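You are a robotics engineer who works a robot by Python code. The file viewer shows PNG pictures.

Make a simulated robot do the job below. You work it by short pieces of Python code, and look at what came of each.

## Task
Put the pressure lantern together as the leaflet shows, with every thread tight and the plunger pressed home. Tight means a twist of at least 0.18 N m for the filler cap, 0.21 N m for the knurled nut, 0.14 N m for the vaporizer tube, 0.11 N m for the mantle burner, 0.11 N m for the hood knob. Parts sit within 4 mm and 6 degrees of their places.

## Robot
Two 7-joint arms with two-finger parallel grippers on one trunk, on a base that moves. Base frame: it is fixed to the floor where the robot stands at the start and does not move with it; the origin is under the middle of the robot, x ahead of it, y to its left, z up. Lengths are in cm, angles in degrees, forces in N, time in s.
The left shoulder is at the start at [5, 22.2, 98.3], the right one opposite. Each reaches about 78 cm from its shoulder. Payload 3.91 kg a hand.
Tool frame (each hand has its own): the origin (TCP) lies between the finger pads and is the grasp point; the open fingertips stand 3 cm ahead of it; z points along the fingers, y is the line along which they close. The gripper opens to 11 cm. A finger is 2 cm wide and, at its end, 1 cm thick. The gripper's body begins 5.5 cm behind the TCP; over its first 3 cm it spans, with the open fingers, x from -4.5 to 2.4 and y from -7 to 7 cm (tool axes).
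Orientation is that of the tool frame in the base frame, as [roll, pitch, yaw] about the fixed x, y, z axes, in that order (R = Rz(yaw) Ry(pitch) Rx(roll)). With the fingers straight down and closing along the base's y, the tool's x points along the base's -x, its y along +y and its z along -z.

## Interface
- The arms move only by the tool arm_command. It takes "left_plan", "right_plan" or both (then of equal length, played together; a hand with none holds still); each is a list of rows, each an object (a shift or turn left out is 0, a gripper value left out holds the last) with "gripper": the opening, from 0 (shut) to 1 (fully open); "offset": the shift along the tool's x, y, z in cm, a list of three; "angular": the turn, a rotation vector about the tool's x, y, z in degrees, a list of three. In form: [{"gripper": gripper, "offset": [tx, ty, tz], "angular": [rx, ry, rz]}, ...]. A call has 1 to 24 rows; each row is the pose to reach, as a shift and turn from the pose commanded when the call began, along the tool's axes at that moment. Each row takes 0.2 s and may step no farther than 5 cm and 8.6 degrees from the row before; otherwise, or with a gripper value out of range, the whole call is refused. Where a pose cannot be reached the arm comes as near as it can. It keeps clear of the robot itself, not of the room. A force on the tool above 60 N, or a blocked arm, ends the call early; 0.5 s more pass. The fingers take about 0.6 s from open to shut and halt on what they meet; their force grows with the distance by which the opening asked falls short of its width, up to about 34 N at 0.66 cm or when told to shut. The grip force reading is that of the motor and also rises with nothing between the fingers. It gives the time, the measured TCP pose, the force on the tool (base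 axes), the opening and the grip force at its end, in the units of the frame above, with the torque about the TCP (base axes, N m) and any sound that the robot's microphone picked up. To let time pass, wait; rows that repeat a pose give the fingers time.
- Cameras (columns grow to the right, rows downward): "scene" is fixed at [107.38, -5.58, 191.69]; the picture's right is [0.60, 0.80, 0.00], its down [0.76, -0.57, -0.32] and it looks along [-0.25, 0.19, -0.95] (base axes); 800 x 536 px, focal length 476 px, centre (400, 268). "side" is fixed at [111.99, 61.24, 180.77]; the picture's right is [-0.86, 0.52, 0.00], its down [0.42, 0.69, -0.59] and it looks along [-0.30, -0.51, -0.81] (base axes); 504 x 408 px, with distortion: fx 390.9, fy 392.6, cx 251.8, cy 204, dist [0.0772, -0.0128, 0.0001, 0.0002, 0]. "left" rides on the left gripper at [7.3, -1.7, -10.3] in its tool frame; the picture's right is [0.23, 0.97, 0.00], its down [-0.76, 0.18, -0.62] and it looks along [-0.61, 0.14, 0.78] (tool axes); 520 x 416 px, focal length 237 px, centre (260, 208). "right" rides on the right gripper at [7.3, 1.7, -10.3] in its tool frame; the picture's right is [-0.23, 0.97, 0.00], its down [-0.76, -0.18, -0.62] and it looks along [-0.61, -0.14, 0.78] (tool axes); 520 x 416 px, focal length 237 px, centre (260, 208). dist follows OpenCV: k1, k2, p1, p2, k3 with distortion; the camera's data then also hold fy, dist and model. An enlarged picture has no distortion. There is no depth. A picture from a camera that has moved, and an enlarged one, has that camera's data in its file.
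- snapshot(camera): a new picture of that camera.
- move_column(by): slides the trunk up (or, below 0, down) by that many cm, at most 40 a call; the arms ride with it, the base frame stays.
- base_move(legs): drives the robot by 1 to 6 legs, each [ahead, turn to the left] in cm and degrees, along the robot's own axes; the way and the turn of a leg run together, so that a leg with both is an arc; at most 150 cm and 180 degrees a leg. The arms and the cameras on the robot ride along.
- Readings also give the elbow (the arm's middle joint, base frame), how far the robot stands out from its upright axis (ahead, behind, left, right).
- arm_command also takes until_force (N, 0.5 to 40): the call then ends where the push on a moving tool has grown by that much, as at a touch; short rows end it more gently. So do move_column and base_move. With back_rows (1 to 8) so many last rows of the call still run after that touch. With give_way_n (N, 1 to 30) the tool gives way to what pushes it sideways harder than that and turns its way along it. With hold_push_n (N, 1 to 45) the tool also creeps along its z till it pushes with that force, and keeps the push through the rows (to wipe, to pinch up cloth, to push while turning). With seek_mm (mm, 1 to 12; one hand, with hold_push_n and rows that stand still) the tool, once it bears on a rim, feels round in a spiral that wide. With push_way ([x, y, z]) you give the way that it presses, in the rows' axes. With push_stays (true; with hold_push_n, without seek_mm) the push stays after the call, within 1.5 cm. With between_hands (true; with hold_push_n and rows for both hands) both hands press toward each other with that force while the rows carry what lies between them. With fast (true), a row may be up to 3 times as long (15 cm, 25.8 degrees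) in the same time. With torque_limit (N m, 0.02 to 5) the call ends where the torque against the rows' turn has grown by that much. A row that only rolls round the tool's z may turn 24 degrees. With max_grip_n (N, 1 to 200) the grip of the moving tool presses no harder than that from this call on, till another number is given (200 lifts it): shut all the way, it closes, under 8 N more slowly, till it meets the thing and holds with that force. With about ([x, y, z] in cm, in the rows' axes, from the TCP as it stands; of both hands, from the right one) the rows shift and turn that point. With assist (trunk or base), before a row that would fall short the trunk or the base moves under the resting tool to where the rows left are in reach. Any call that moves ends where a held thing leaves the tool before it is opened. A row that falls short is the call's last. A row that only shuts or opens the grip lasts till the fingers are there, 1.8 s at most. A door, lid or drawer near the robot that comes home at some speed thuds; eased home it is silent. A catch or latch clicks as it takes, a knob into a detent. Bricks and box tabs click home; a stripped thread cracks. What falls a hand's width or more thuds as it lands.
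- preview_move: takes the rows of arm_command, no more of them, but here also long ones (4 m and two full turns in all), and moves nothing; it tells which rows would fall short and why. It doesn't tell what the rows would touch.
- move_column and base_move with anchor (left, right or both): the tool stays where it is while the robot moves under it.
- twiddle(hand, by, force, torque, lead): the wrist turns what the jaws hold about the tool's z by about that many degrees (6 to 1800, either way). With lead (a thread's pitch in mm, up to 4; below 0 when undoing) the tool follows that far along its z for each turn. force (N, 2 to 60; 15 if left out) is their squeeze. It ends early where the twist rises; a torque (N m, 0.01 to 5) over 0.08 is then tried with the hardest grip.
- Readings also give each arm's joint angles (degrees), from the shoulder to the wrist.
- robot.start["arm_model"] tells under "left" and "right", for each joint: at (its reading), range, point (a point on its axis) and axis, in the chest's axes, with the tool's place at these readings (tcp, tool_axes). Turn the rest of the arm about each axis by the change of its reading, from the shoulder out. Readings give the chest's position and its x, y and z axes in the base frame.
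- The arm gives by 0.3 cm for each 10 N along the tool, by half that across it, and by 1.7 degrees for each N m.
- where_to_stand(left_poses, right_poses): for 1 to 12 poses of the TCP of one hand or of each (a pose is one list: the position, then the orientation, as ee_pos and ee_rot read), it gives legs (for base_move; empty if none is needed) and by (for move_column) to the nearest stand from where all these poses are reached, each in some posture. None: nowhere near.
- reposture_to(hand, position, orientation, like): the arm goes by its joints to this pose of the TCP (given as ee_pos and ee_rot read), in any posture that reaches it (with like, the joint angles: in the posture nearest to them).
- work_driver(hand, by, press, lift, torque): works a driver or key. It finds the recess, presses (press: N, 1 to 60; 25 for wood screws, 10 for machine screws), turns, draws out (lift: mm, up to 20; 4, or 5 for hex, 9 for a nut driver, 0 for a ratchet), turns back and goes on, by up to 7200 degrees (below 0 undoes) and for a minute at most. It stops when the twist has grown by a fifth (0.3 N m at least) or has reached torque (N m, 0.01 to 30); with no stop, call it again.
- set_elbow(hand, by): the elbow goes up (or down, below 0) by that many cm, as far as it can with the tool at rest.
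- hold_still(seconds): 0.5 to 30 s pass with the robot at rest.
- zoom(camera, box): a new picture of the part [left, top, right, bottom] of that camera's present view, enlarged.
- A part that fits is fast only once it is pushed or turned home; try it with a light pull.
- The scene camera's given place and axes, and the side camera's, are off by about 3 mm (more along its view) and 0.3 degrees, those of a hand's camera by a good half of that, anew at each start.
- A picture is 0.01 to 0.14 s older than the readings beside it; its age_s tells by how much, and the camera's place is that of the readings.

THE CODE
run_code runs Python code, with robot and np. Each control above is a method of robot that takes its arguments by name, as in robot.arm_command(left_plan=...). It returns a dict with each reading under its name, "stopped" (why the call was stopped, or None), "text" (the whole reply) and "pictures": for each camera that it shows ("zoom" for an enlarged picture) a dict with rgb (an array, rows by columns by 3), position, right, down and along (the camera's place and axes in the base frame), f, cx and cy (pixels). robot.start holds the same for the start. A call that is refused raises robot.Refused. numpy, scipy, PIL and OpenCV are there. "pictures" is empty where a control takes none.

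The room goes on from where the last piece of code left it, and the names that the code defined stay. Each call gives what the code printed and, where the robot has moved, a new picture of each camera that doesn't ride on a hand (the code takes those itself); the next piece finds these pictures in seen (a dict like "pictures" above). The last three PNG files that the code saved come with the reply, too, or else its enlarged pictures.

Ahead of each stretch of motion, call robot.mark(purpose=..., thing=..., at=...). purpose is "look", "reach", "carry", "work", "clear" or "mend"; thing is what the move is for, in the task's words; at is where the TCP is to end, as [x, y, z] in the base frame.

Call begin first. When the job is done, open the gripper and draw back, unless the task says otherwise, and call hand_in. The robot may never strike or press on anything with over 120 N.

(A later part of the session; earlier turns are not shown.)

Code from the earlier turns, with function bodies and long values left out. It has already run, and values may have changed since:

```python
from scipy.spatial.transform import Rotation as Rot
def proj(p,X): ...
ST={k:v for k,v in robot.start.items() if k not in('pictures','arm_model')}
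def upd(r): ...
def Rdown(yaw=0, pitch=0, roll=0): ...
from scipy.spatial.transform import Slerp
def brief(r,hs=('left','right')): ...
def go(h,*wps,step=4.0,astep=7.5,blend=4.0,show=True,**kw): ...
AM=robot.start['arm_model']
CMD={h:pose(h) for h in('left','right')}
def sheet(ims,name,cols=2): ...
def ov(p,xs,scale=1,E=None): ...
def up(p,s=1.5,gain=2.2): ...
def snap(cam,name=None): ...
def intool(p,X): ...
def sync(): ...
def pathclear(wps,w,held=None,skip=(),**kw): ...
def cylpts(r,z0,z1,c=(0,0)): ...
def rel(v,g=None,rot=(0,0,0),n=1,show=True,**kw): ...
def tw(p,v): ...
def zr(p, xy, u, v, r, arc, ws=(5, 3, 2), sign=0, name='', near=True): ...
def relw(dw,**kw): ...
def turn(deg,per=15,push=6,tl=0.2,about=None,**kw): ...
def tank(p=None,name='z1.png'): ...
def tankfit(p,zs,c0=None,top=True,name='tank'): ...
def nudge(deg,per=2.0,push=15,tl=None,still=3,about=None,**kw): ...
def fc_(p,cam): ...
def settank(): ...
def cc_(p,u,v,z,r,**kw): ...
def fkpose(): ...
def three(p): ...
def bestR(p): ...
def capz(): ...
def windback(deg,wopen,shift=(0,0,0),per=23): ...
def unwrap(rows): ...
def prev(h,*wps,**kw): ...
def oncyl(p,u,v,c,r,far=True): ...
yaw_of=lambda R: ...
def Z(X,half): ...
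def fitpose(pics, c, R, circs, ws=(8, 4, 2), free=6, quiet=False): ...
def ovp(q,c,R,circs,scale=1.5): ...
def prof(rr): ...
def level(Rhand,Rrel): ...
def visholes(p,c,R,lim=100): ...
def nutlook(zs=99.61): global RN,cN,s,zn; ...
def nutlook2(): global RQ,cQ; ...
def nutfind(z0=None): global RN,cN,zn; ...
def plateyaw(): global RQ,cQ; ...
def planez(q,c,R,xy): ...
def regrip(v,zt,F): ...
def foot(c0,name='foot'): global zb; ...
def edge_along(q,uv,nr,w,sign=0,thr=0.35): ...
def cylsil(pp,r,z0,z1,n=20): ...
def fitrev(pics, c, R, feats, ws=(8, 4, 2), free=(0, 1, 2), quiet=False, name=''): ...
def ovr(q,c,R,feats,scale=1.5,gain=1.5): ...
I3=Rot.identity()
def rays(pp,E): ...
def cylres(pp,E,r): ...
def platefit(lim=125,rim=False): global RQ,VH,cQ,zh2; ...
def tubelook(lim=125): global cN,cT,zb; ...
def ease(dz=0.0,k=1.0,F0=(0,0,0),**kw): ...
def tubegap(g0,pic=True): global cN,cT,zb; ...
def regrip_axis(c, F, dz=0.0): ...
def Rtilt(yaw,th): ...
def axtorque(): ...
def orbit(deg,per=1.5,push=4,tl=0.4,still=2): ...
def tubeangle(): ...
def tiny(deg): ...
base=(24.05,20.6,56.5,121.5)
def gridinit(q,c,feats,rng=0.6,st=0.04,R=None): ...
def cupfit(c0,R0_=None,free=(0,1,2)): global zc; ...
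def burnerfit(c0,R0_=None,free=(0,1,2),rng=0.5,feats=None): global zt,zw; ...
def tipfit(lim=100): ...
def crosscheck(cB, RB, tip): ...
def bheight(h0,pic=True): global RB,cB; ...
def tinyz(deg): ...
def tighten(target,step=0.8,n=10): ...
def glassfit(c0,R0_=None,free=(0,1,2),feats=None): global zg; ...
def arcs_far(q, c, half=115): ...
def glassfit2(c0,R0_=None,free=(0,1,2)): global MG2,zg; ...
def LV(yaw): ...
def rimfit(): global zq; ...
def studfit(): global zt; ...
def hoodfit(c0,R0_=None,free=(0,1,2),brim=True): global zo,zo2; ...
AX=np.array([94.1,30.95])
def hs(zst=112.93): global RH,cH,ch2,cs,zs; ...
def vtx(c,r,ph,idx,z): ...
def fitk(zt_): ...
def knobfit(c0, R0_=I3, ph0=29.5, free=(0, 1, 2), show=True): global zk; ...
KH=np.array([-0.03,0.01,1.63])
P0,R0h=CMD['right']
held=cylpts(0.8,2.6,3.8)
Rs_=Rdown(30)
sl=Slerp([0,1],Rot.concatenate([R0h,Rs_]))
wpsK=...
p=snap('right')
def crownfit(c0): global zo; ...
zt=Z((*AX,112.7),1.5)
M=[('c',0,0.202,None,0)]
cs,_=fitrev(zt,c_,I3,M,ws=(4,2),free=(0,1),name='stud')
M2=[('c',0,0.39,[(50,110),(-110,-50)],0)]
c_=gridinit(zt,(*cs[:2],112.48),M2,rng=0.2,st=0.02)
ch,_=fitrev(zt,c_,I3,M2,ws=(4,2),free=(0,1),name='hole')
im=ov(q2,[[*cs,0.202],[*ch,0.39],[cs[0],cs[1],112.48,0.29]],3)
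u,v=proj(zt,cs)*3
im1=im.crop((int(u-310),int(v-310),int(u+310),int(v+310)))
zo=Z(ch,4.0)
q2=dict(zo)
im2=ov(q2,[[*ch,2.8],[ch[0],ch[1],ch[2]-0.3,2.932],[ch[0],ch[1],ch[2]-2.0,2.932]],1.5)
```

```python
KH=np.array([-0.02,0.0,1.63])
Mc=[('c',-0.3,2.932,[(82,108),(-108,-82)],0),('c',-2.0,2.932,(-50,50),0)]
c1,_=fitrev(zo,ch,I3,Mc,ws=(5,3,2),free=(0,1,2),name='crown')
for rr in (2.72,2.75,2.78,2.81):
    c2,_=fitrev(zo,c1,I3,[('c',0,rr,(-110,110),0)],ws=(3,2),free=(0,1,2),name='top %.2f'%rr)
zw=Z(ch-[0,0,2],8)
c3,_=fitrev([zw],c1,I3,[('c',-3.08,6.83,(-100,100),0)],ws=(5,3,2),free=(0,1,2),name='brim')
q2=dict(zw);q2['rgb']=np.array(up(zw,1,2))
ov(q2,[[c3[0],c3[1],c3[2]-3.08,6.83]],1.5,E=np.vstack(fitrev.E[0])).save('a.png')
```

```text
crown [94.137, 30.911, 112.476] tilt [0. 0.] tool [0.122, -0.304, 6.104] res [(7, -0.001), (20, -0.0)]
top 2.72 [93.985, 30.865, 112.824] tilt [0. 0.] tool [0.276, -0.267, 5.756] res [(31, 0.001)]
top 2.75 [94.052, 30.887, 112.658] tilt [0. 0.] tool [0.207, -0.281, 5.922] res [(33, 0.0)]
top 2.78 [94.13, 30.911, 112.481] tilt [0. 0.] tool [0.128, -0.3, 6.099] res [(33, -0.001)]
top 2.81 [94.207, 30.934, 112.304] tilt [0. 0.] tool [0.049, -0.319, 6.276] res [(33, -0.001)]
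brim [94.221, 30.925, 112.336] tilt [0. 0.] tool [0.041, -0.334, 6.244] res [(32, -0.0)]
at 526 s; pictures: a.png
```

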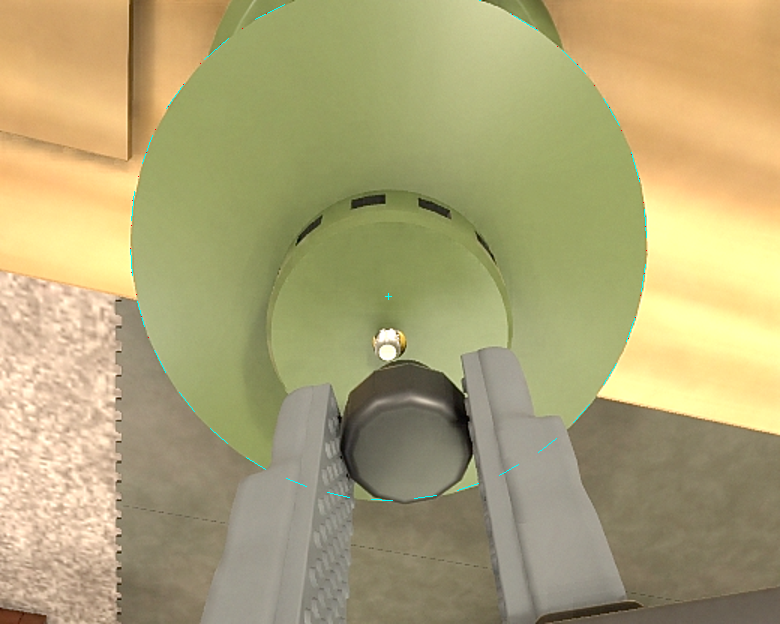

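```python
SO=cs-np.array([94.13,30.911,112.48]);print(SO)
Rs_=Rdown(30)
r=go('right',(np.array([94.12,30.86,117.35]),Rs_,0.0),step=1.5,until_force=3)
def crown():
    global zo,p
    p=sync();c0=np.array([94.13,30.91,112.48]);zo=Z(c0,4.0)
    M=[('c',0,2.78,(-95,95),0),('c',-0.3,2.932,[(80,95),(-95,-80)],0),('c',-2.0,2.932,(-50,50),0)]
    c_=gridinit(zo,c0,M,rng=0.5,st=0.03)
    c,_=fitrev(zo,c_,I3,M,ws=(5,3,2),free=(0,1,2),name='crown')
    q2=dict(zo);q2['rgb']=np.array(up(zo,1,2))
    ov(q2,[[*c,2.78],[c[0],c[1],c[2]-0.3,2.932],[c[0],c[1],c[2]-2.0,2.932]],1.5).save('a.png')
    s=intool(p,c+SO);print('tcp',p['tcp'].round(2),'stud in tool',s.round(3),'tool tilt',np.degrees(p['Rt'].apply([0,0,1])[:2]).round(2));return c,s
cC,sT=crown()
```

```text
[ 0.01 -0.04  0.45]
t=526.9 stop=None
 right p=[94.11, 31.35, 117.07] r=[180.0, 0.0, -149.9] F=[0.0, 0.8, -0.1] T=[0.01, -0.02, -0.01] w=2.46 gf=13.8 q=[-44.3, 129.4, 29.3, 54.3, -55.6, 89.5, -165.4]
 right joints allow a turn about the tool's z of: [350.0, -10.0] | stops so far: 1
crown [94.059, 30.937, 112.381] tilt [0. 0.] tool [0.139, -0.212, 4.533] res [(32, 0.004), (10, -0.003), (20, -0.001)]
tcp [ 94.08  31.19 116.91] stud in tool [ 0.16 -0.25  4.08] tool tilt [-0.12 -0.04]
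at 527 s; pictures: scene, side, a.png
```

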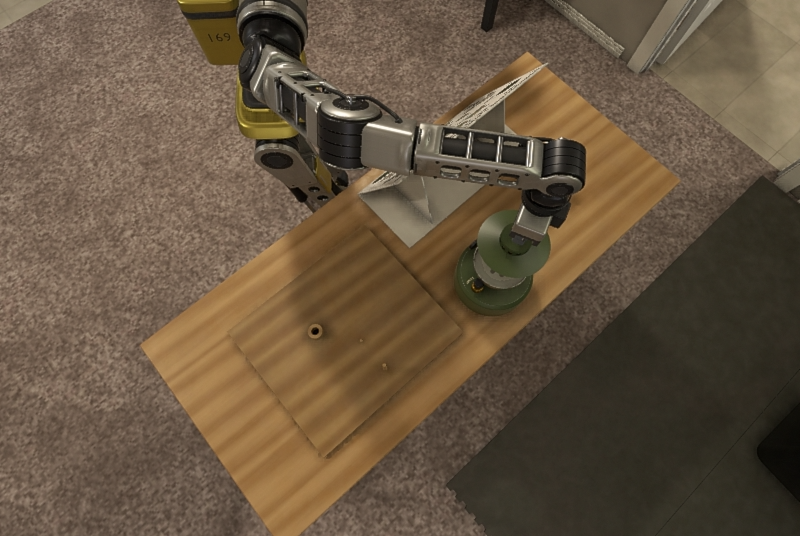

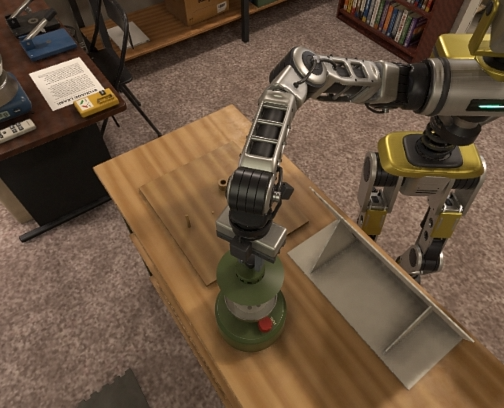

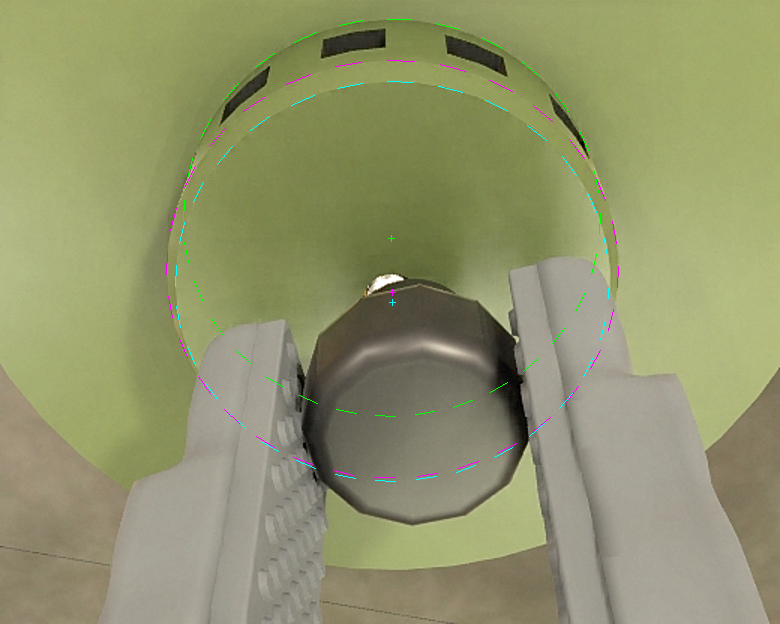

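```python
r=rel((0.16,-0.22,0.0))
cC,sT=crown()
```

```text
t=527.5 stop=None
 right p=[94.03, 31.02, 117.01] r=[180.0, 0.0, -149.9] F=[-0.8, -0.2, -0.4] T=[-0.01, 0.0, -0.03] w=2.46 gf=13.5 q=[-43.8, 128.9, 29.1, 54.7, -55.8, 89.5, -165.4]
 right joints allow a turn about the tool's z of: [350.0, -10.0] | stops so far: 1
crown [94.209, 30.942, 112.509] tilt [0. 0.] tool [-0.046, 0.034, 4.502] res [(34, 0.002), (10, -0.001), (20, -0.004)]
tcp [ 94.19  30.89 117.01] stud in tool [-0.03 -0.01  4.05] tool tilt [-0.06 -0.04]
at 528 s; pictures: scene, side, a.png
```

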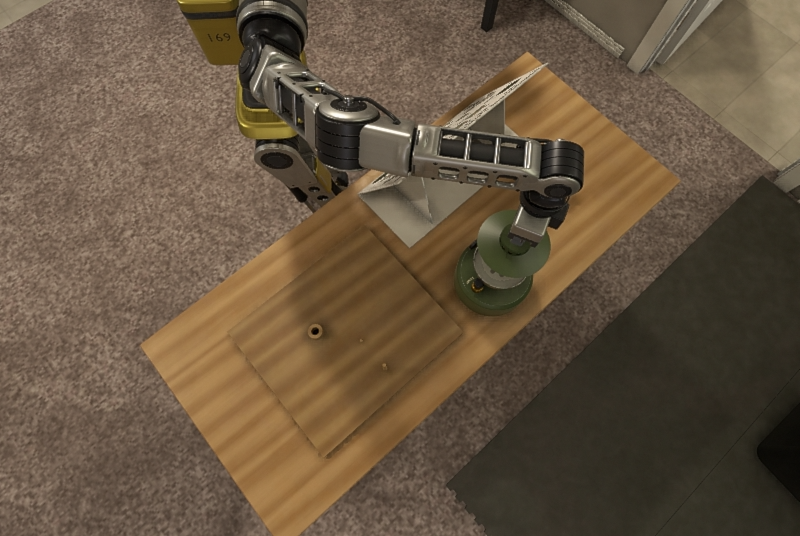

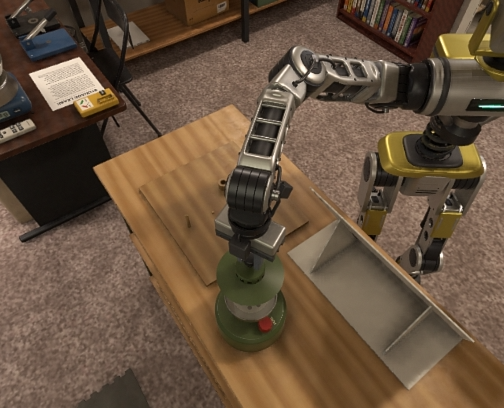

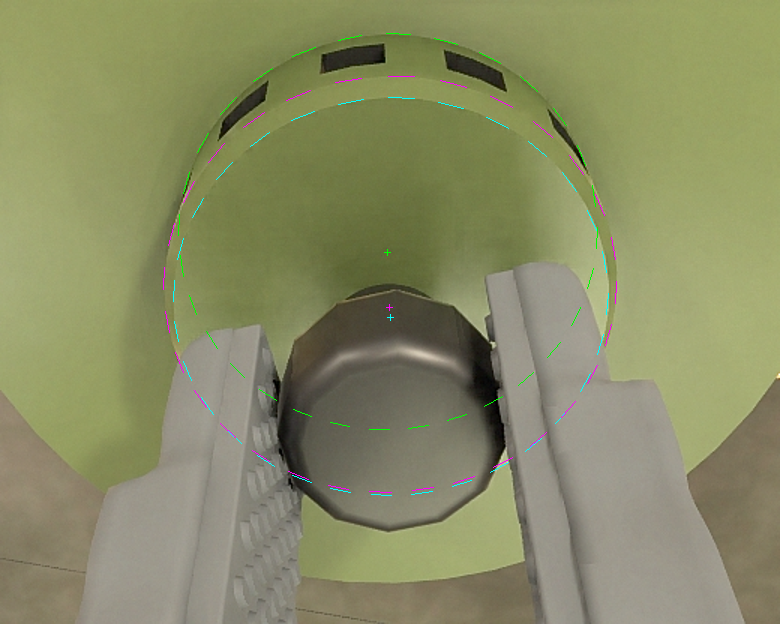

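```python
r=rel((0,0,0.9),n=9,until_force=2.5)
cC,sT=crown()
cK,RK,phK=knobfit(tw(p,KH),ph0=105,show=False)
```

```text
t=529.6 stop=stopped in row 8 (right hand): the force on the tool changed by as much as was asked; the commanded pose now lies on the row's line, as far along as the tool got
 right p=[94.12, 30.84, 116.65] r=[180.0, 0.0, -149.9] F=[0.6, 0.0, 0.5] T=[0.02, -0.02, 0.01] w=2.46 gf=14.0 q=[-43.9, 128.6, 29.0, 55.2, -55.9, 89.0, -165.3]
 right joints allow a turn about the tool's z of: [350.0, -10.0] | stops so far: 1 | stopped in row 8 (right hand): the force on the tool changed by as much as was asked; the commanded pose now lies on the row's line, as far along as the tool got
crown [94.101, 30.994, 112.555] tilt [0. 0.] tool [-0.06, -0.023, 4.152] res [(34, 0.001), (10, -0.002), (20, -0.003)]
tcp [ 94.04  30.99 116.71] stud in tool [-0.04 -0.06  3.7 ] tool tilt [-0.1  -0.02]
knob [ 94.    30.98 115.12] tilt [0. 0.] ph 105.8 tool [0.04 0.01 1.58] res px 0.51 70
at 530 s; pictures: scene, side, a.png
```

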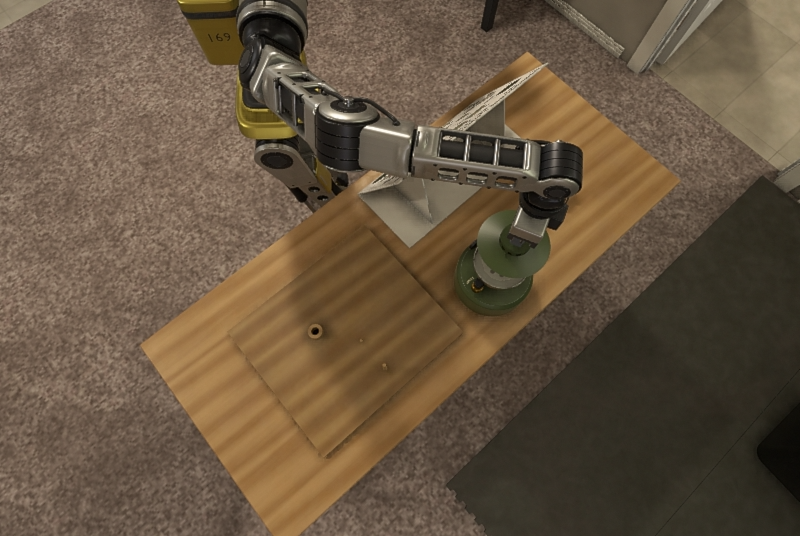

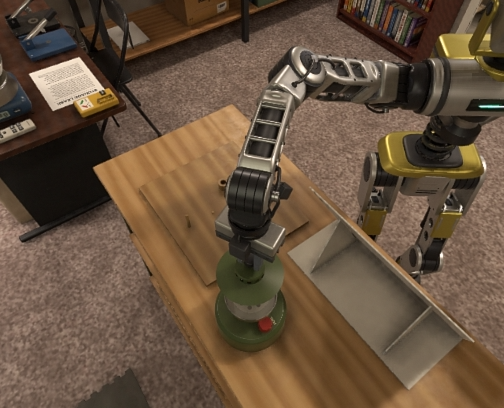

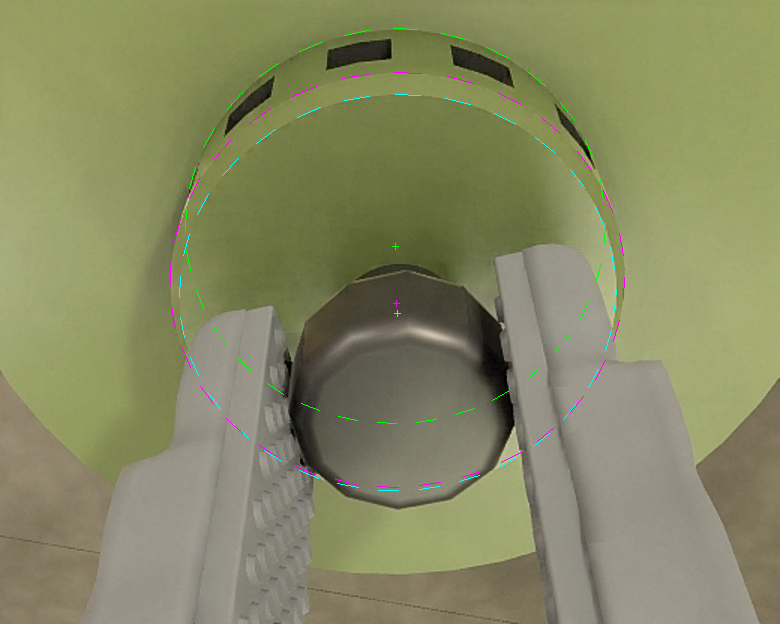

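```python
robot.mark(purpose='work',thing='hood knob',at=[94.1,30.95,116.3])
r=turn(320,per=14,push=4,tl=0.11)
print([l for l in r['text'].split('\n') if 'heard' in l or 'sound' in l or 'push' in l])
cC,sT=crown()
cK,RK,phK=knobfit(tw(p,KH),ph0=105+yaw_of(p['Rt'])-30,show=False);print('gap',cK[2]-cC[2])
```

```text
t=534.8 stop=None
 right p=[94.1, 30.93, 116.63] r=[180.0, -0.2, -110.0] F=[0.2, -0.5, 4.4] T=[-0.06, 0.01, 0.0] w=2.46 gf=13.3 q=[-40.5, 147.9, -12.5, 55.0, -15.2, 77.4, 138.3]
 right joints allow a turn about the tool's z of: [30.0, -330.0] | stops so far: 1
[]
crown [94.234, 30.868, 112.483] tilt [0. 0.] tool [-0.028, -0.072, 4.062] res [(36, 0.003), (10, -0.003), (18, -0.003)]
tcp [ 94.16  30.88 116.55] stud in tool [ 0.01 -0.09  3.61] tool tilt [-0.1  -0.25]
knob [ 94.14  30.85 114.95] tilt [0. 0.] ph -215.0 tool [0.03 0.01 1.6 ] res px 0.50 69
gap 2.465080549318273
at 535 s; pictures: scene, side, a.png
```

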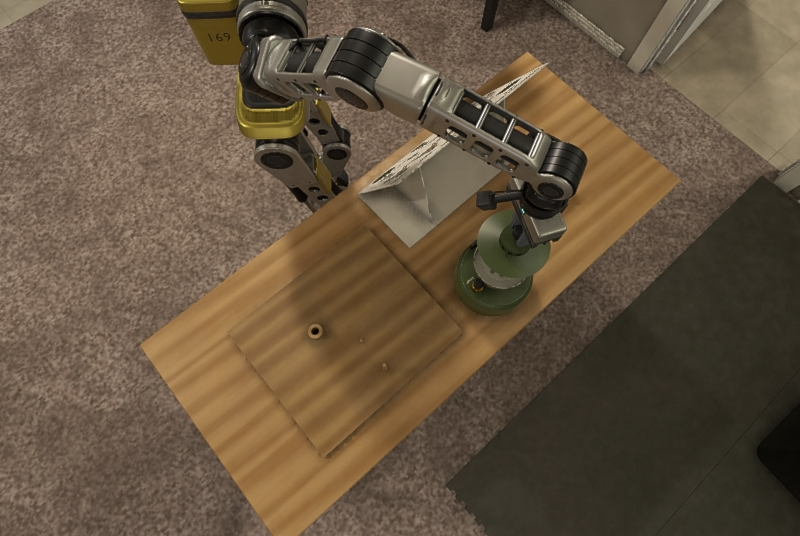

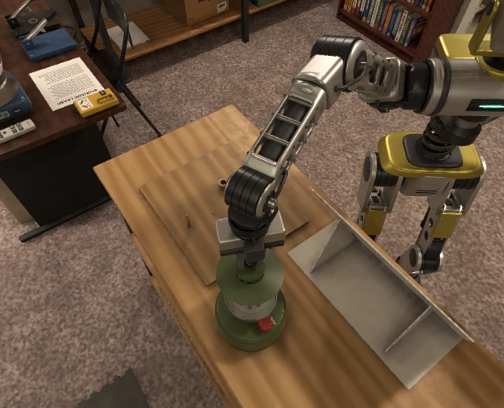

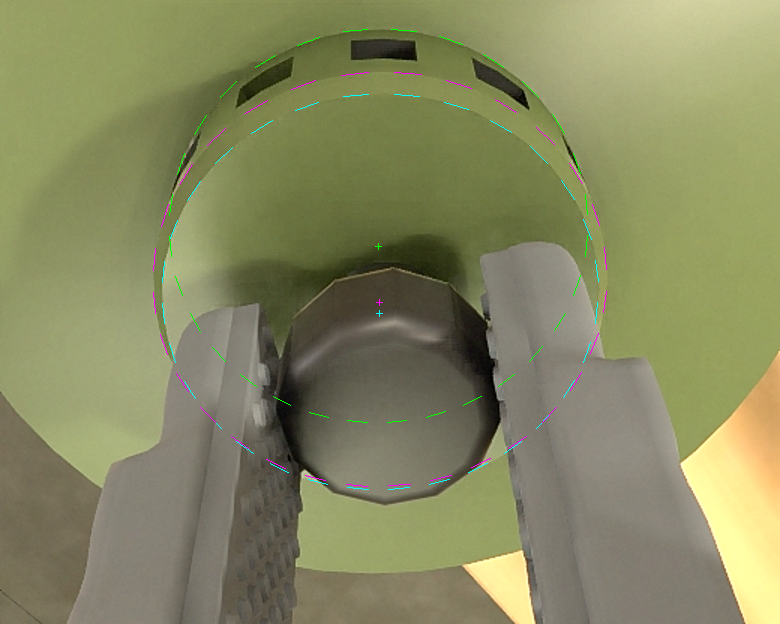

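```python
print(ST['right_elbow'])
print(robot.preview_move(right_plan=[{'angular':[0,0,-20.*k]} for k in range(1,17)])['text'])
r=upd(robot.arm_command(right_plan=[{'offset':[0,0,-0.24]}]*3));brief(r,('right',));print(r.get('right_mean force'))
cC,sT=crown()
cK,RK,phK=knobfit(tw(p,KH),ph0=105+yaw_of(p['Rt'])-30,show=False);print('gap',cK[2]-cC[2])
```

```text
[68.97, 17.78, 140.15]
every row is in reach
t=535.5 stop=None
 right p=[94.13, 30.91, 116.64] r=[179.9, -0.2, -109.9] F=[-1.2, 0.5, -1.5] T=[0.05, 0.02, -0.03] w=2.46 gf=13.3 q=[-40.1, 146.4, -9.8, 54.8, -18.3, 78.1, 139.6]
 right joints allow a turn about the tool's z of: [30.0, -330.0] | stops so far: 1
[-1.92, 1.11, -2.47]
crown [94.216, 30.956, 112.612] tilt [0. 0.] tool [-0.025, -0.07, 4.062] res [(35, 0.002), (9, -0.003), (18, -0.004)]
tcp [ 94.16  30.97 116.67] stud in tool [ 0.02 -0.09  3.61] tool tilt [-0.27 -0.25]
knob [ 94.13  30.94 115.07] tilt [0. 0.] ph -214.8 tool [0.03 0.01 1.6 ] res px 0.52 70
gap 2.460788941088552
at 536 s; pictures: scene, side, a.png
```

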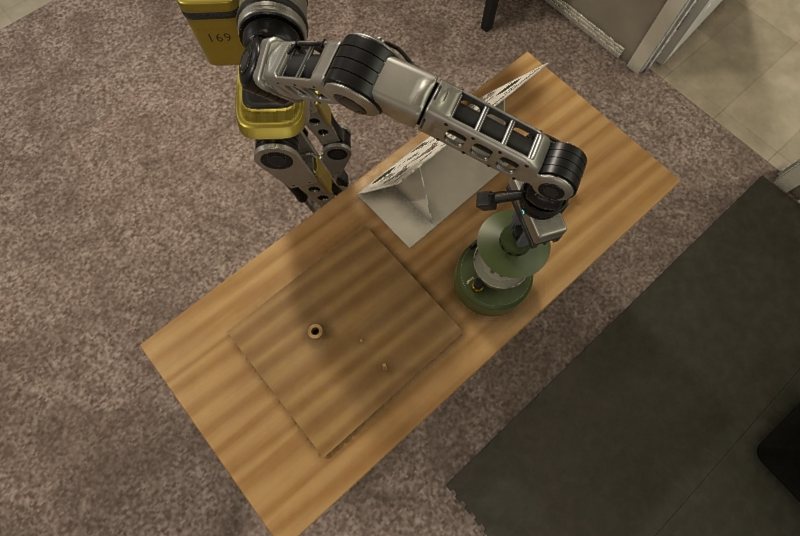

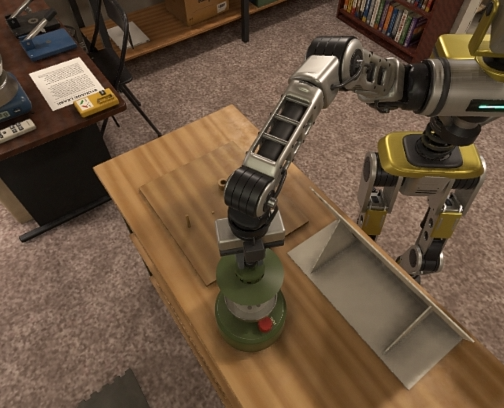

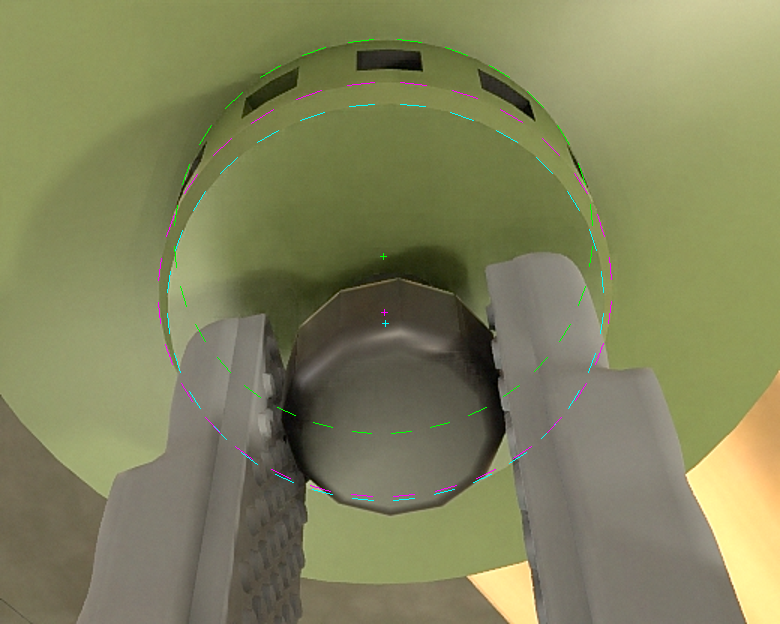

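```python
r=windback(300,4.0,shift=(0,0,0.05))
cC,sT=crown()
cK,RK,phK=knobfit(cC+[0,0,2.46]+np.r_[SO[:2],0],ph0=phK,show=False);print('gap',cK[2]-cC[2],ST['right_elbow'])
sheet(['a.png',knobfit.im],'b.png')
```

```text
t=539.4 stop=None
 right p=[94.11, 30.88, 116.64] r=[-179.9, 0.0, -169.8] F=[0.6, -0.6, 0.0] T=[-0.01, 0.0, -0.02] w=3.96 gf=0.0 q=[-47.7, 125.3, 40.1, 55.2, -63.9, 92.8, -143.4]
 right joints allow a turn about the tool's z of: [330.0, -30.0] | stops so far: 1
crown [94.163, 30.935, 112.523] tilt [0. 0.] tool [-0.054, 0.063, 4.084] res [(30, 0.001), (6, -0.005), (20, -0.002)]
tcp [ 94.13  30.87 116.61] stud in tool [-0.05  0.02  3.63] tool tilt [-0.1  -0.07]
knob [ 94.13  30.93 114.92] tilt [0. 0.] ph -214.6 tool [-0.02  0.06  1.69] res px 0.35 70
gap 2.397324966460431 [73.05, 11.16, 133.48]
at 539 s; pictures: scene, side, a.png, b.png
```

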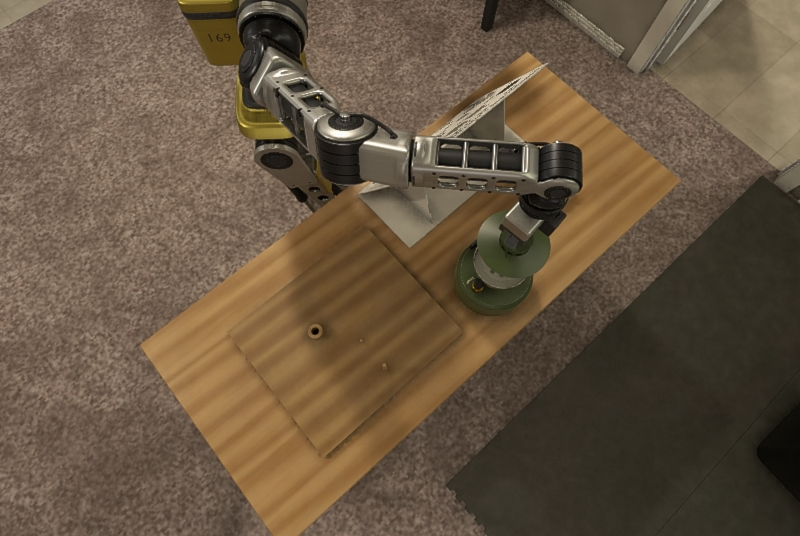

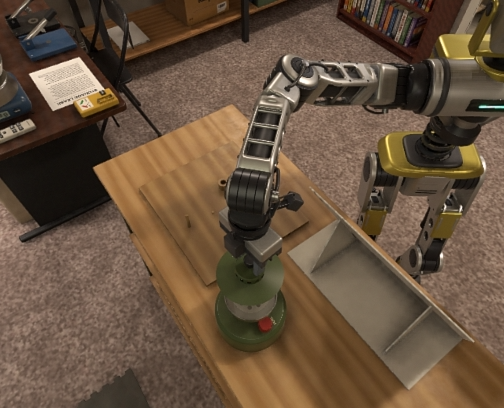

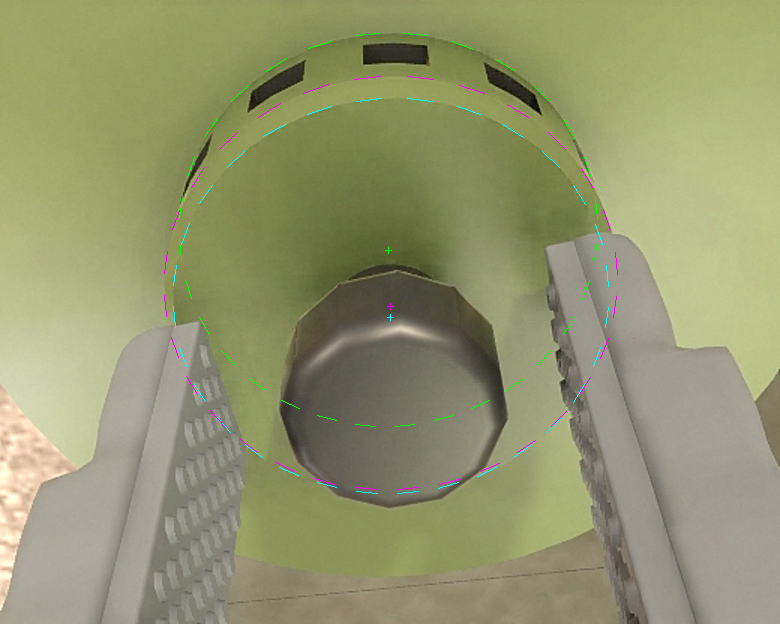

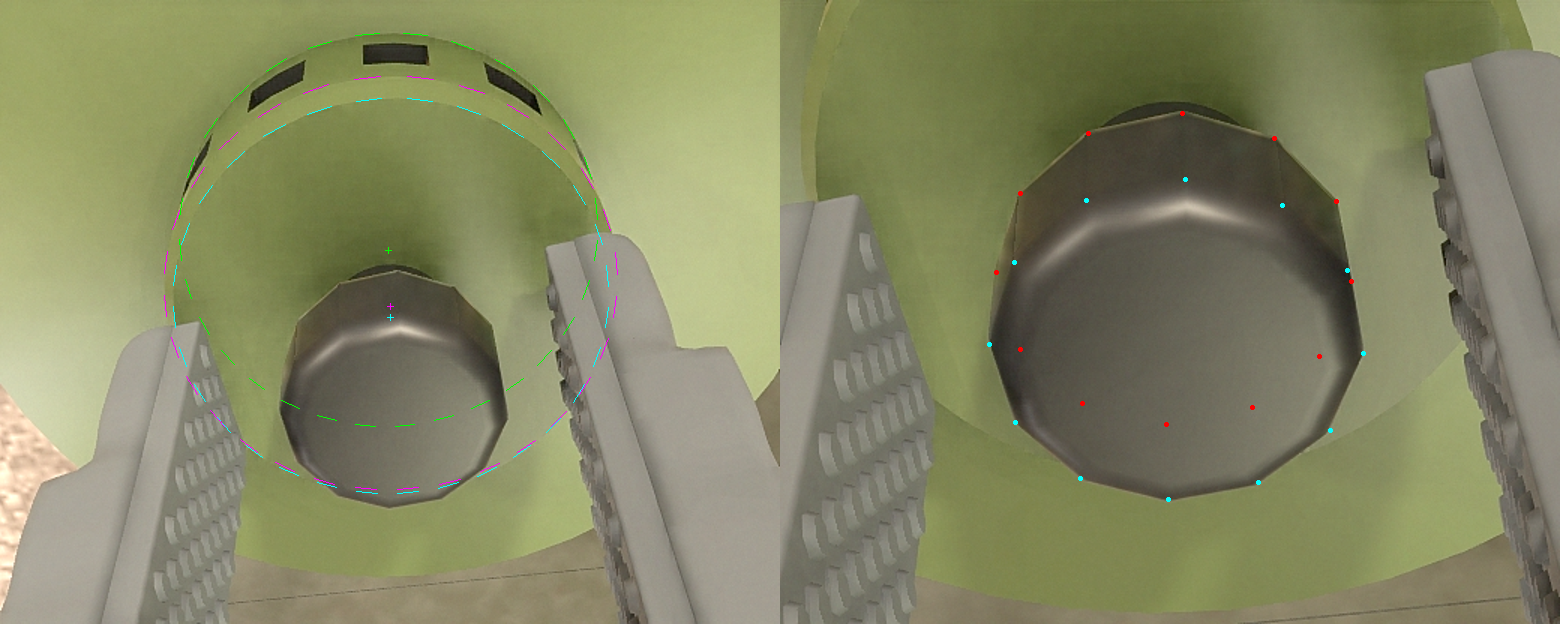

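```python
regrip_axis(cK,15)
r=turn(322,per=14,push=4,tl=0.11)
print(r['stopped'])
cC,sT=crown()
```

```text
regrip [-0.03  0.05  0.  ] [-0.03 -0.08  0.  ]
t=545.9 stop=None
 right p=[94.09, 30.94, 116.58] r=[-180.0, 0.2, -132.1] F=[0.0, -0.8, 5.0] T=[0.0, 0.0, 0.04] w=2.47 gf=13.4 q=[-40.0, 147.2, -11.1, 55.3, -17.0, 77.2, 161.3]
 right joints allow a turn about the tool's z of: [10.0, -350.0] | stops so far: 1
None
crown [94.122, 30.944, 112.529] tilt [0. 0.] tool [-0.02, -0.054, 4.004] res [(35, 0.004), (3, -0.009), (20, -0.005)]
tcp [ 94.06  30.96 116.53] stud in tool [ 0.01 -0.09  3.55] tool tilt [0.11 0.01]
at 546 s; pictures: scene, side, a.png
```

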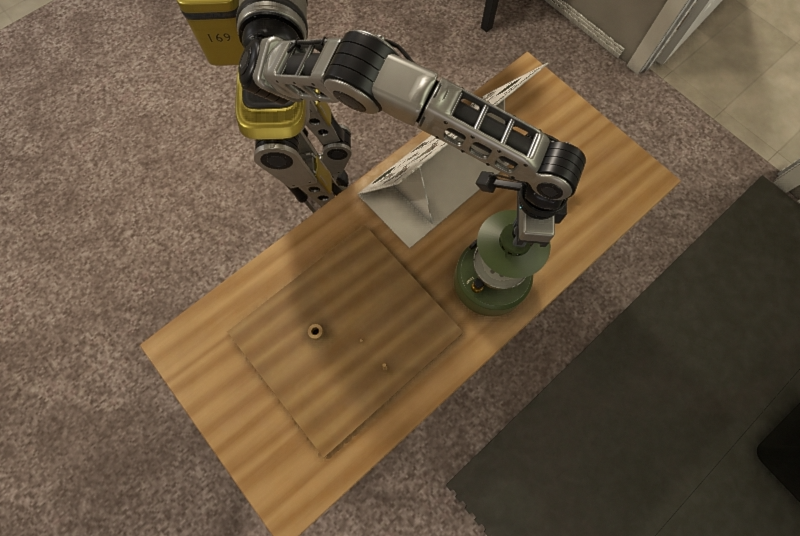

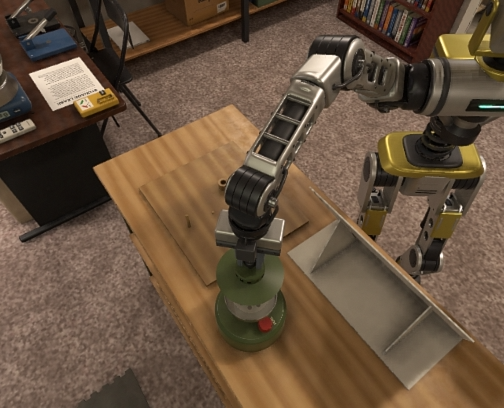

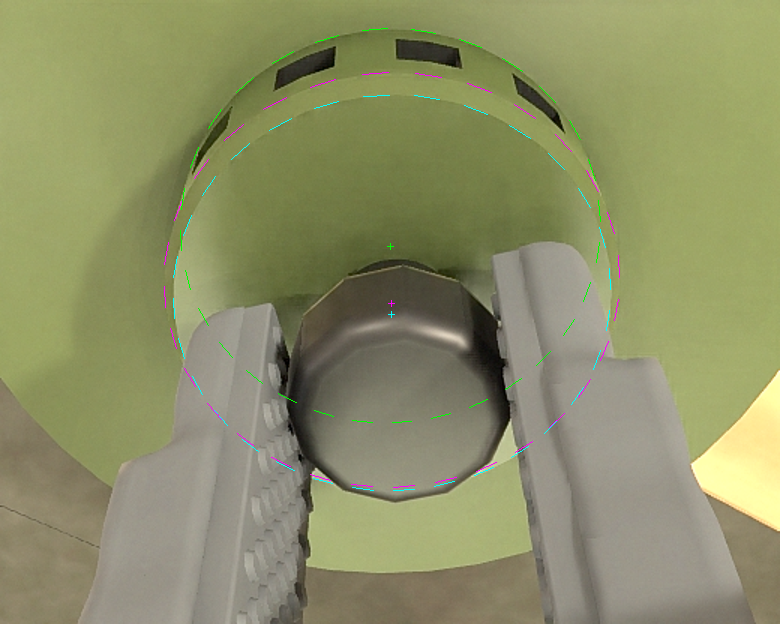

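```python
def kstroke(back=330,fwd=330,F=15):
    global cC,sT,cK,RK,phK,gapK
    y0=yaw_of(p['Rt'])
    r=windback(back,4.0,shift=(0,0,-0.14))
    if r['stopped']: return r
    cC,sT=crown()
    ph=yaw_of(p['Rt'])+75.0
    cK,RK,phK=knobfit(cC+[0,0,gapK-0.08]+np.r_[SO[:2],0]*0.5,ph0=ph,show=False);gapK=cK[2]-cC[2];print('gap %.3f'%gapK,'flat err %.1f'%(phK-ph))
    assert abs(phK-ph)<6
    regrip_axis(cK,F)
    r=turn(fwd,per=14,push=4,tl=0.11);print(r['stopped'])
    cC,sT=crown();return r
gapK=2.40
r=kstroke(330,328)
```

```text
t=549.8 stop=None
 right p=[94.14, 30.97, 116.28] r=[-179.6, 0.0, -161.9] F=[1.0, 0.8, -0.4] T=[-0.01, -0.02, -0.01] w=3.95 gf=0.0 q=[-49.5, 124.4, 43.2, 55.6, -66.2, 93.1, -150.6]
 right joints allow a turn about the tool's z of: [340.0, -20.0] | stops so far: 1
crown [94.194, 31.062, 112.437] tilt [0. 0.] tool [0.022, 0.035, 3.844] res [(31, -0.0), (5, -0.003), (20, 0.0)]
tcp [ 94.22  31.06 116.28] stud in tool [ 0.03 -0.01  3.39] tool tilt [ 0.04 -0.39]
knob [ 94.16  31.07 114.78] tilt [0. 0.] ph -266.9 tool [0.06 0.04 1.5 ] res px 0.34 70
gap 2.340 flat err -0.1
regrip [0.03 0.03 0.  ] [-0.27 -0.06  0.  ]
t=556.5 stop=None
 right p=[94.08, 30.88, 116.34] r=[-179.9, 0.0, -130.0] F=[-1.4, -1.1, 4.2] T=[0.03, 0.08, -0.01] w=2.46 gf=13.5 q=[-40.1, 145.6, -8.2, 55.7, -20.3, 77.2, 160.9]
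 right joints allow a turn about the tool's z of: [10.0, -350.0] | stops so far: 1
None
crown [94.053, 30.861, 112.487] tilt [0. 0.] tool [-0.051, -0.058, 3.796] res [(35, 0.001), (10, -0.003), (20, -0.0)]
tcp [ 93.97  30.87 116.28] stud in tool [-0.02 -0.09  3.35] tool tilt [ 0.09 -0.21]
at 557 s; pictures: scene, side, a.png
```

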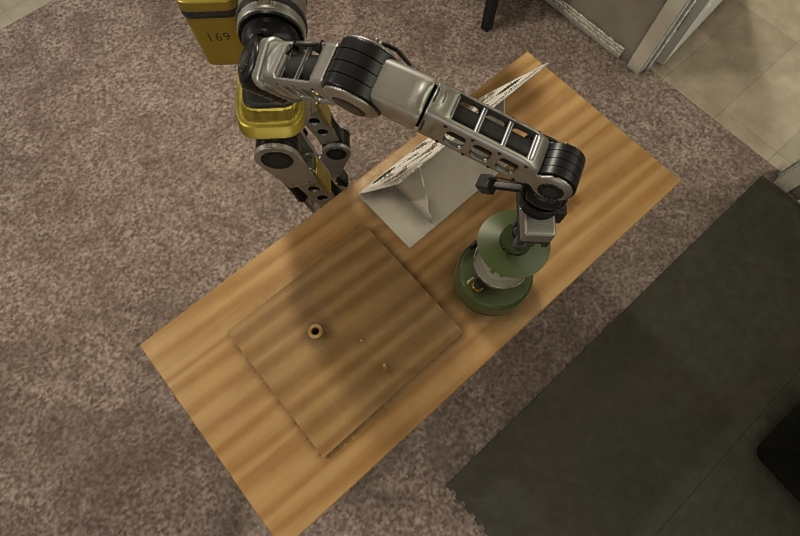

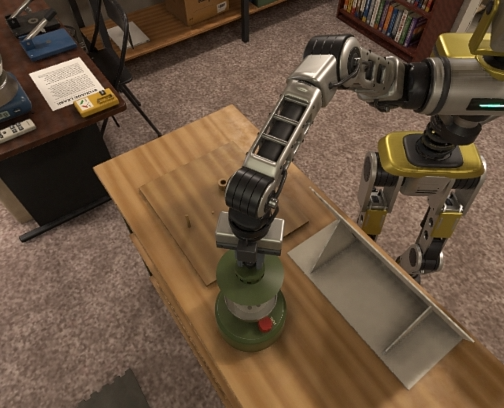

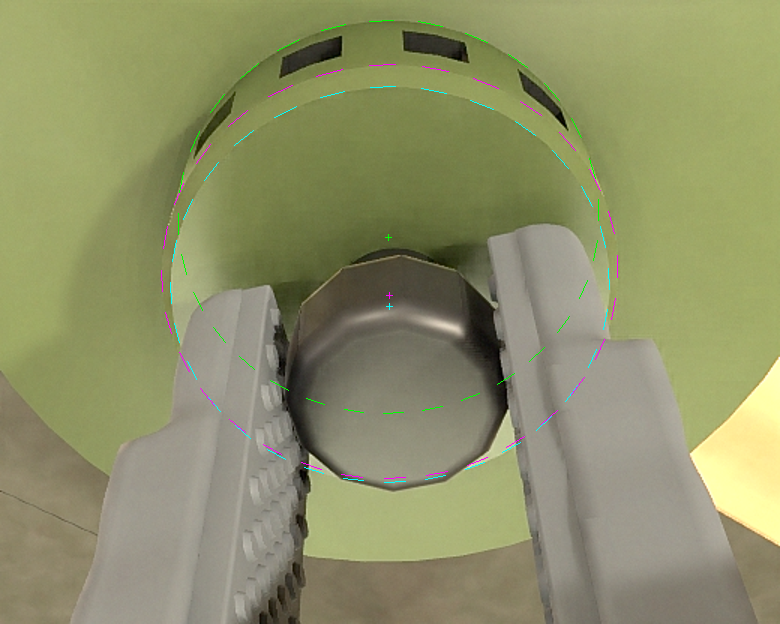

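```python
def kstroke(back=330,fwd=330,F=15,sh=-0.3):
    global cC,sT,cK,RK,phK,gapK
    r=windback(back,4.0,shift=(0,0,sh))
    if r['stopped']: return r
    cC,sT=crown()
    ph=yaw_of(p['Rt'])+75.0
    cK,RK,phK=knobfit(cC+[0,0,gapK-0.08]+np.r_[SO[:2],0]*0.5,ph0=ph,show=False);gapK=cK[2]-cC[2];print('gap %.3f'%gapK,'flat err %.1f'%(phK-ph))
    assert abs(phK-ph)<6
    regrip_axis(cK,F)
    r=turn(fwd,per=14,push=4,tl=0.11);print(r['stopped'])
    cC,sT=crown();return r
r=kstroke(330,330)
```

```text
t=560.5 stop=None
 right p=[94.06, 30.88, 116.35] r=[179.8, 0.0, -159.9] F=[-0.4, 0.1, 0.2] T=[0.01, 0.03, 0.02] w=3.96 gf=0.1 q=[-47.8, 124.9, 40.1, 55.9, -63.8, 92.1, -152.8]
 right joints allow a turn about the tool's z of: [340.0, -20.0] | stops so far: 1
crown [94.344, 30.842, 112.397] tilt [0. 0.] tool [-0.086, -0.068, 3.831] res [(34, 0.001), (6, 0.0), (20, -0.004)]
tcp [ 94.25  30.86 116.23] stud in tool [-0.08 -0.11  3.38] tool tilt [-0.13  0.3 ]
knob [ 94.3   30.86 114.63] tilt [0. 0.] ph -264.5 tool [-0.05 -0.03  1.59] res px 0.42 70
gap 2.236 flat err 0.5
regrip [-0.06 -0.01  0.  ] [ 0.22 -0.01  0.  ]
t=567.2 stop=None
 right p=[94.14, 30.9, 116.22] r=[-179.7, 0.2, -130.1] F=[0.1, -0.4, 3.7] T=[-0.03, 0.04, -0.03] w=2.47 gf=13.6 q=[-40.2, 147.9, -12.5, 56.1, -15.5, 76.1, 158.7]
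 right joints allow a turn about the tool's z of: [10.0, -350.0] | stops so far: 1
None
crown [94.182, 30.861, 112.516] tilt [0. 0.] tool [-0.012, -0.06, 3.727] res [(35, 0.003), (7, -0.006), (20, -0.002)]
tcp [ 94.11  30.9  116.24] stud in tool [ 0.02 -0.1   3.28] tool tilt [ 0.22 -0.14]
at 567 s; pictures: scene, side, a.png
```

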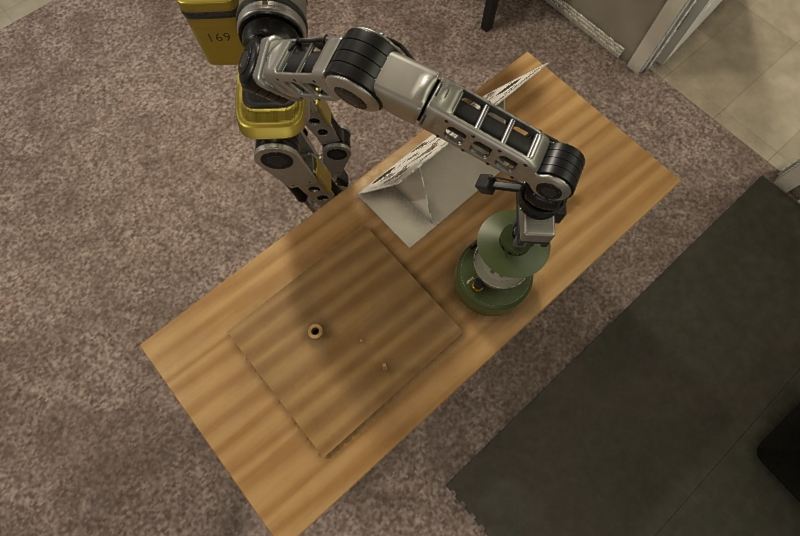

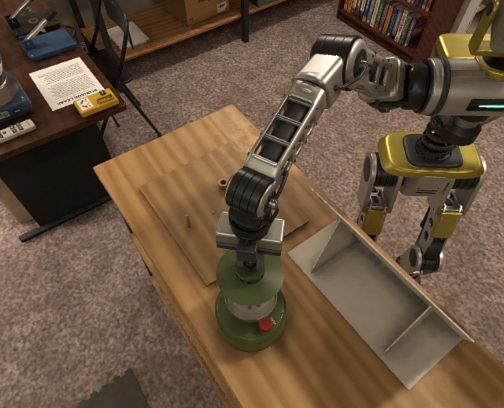

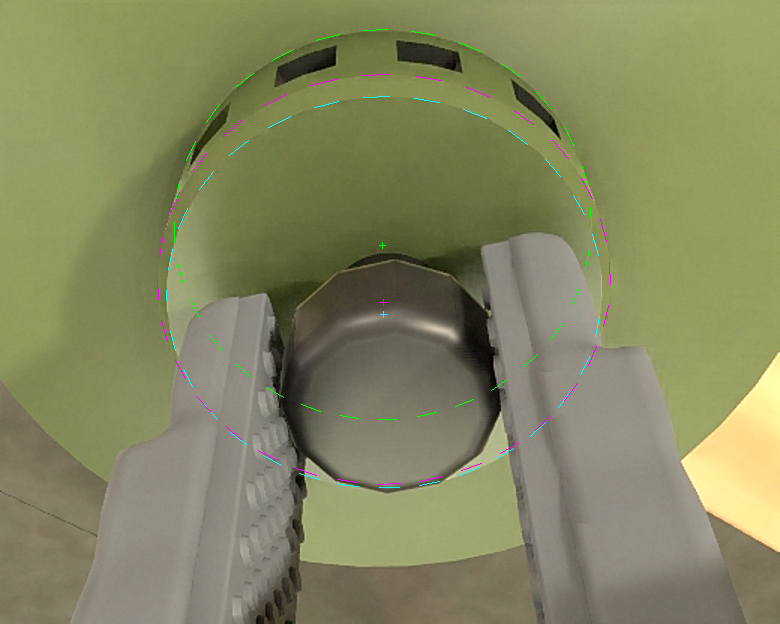

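```python
r=windback(330,4.0,shift=(0,0,-0.28))
cC,sT=crown()
ph=yaw_of(p['Rt'])+75.0
cK,RK,phK=knobfit(cC+[0,0,gapK-0.08]+np.r_[SO[:2],0]*0.5,ph0=ph,show=False);gapK=cK[2]-cC[2];print('gap %.3f'%gapK,'flat err %.1f'%(phK-ph))
assert abs(phK-ph)<6
regrip_axis(cK,15)
r=turn(216,per=9,push=4,tl=0.11);print(r['stopped'])
cC,sT=crown()
```

```text
t=571.1 stop=None
 right p=[93.96, 31.12, 116.32] r=[-180.0, 0.3, -160.0] F=[0.2, -0.1, -0.4] T=[0.04, 0.01, -0.02] w=3.97 gf=0.0 q=[-48.2, 124.6, 41.1, 56.4, -64.9, 92.3, -152.4]
 right joints allow a turn about the tool's z of: [340.0, -20.0] | stops so far: 1
crown [94.181, 30.892, 112.536] tilt [0. 0.] tool [-0.136, -0.172, 3.797] res [(34, 0.001), (7, -0.007), (20, -0.0)]
tcp [ 93.99  31.01 116.33] stud in tool [-0.13 -0.22  3.35] tool tilt [ 0.1  -0.09]
knob [ 94.15  30.91 114.66] tilt [0. 0.] ph -264.6 tool [-0.11 -0.15  1.67] res px 0.40 70
gap 2.124 flat err 0.2
regrip [-0.12 -0.13  0.  ] [-0.08  0.05  0.  ]
t=576.6 stop=stopped in row 18 (right hand): the torque grew by the amount asked; the commanded pose is now the measured one
 right p=[93.96, 30.82, 116.33] r=[-180.0, -0.2, 49.8] F=[0.8, -0.4, -0.4] T=[-0.03, -0.02, -0.05] w=2.46 gf=12.6 q=[-41.4, 131.5, 20.1, 56.2, -49.2, 85.2, -7.0]
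 right joints allow a turn about the tool's z of: [190.0, -170.0] | stops so far: 1 | stopped in row 18 (right hand): the torque grew by the amount asked; the commanded pose is now the measured one
stopped in row 18 (right hand): the torque grew by the amount asked; the commanded pose is now the measured one
crown [94.127, 30.944, 112.431] tilt [0. 0.] tool [0.098, 0.078, 3.747] res [(38, 0.004), (9, -0.001), (18, -0.005)]
tcp [ 93.99  30.91 116.18] stud in tool [0.07 0.11 3.3 ] tool tilt [0.25 0.09]
at 577 s; pictures: scene, side, a.png
```

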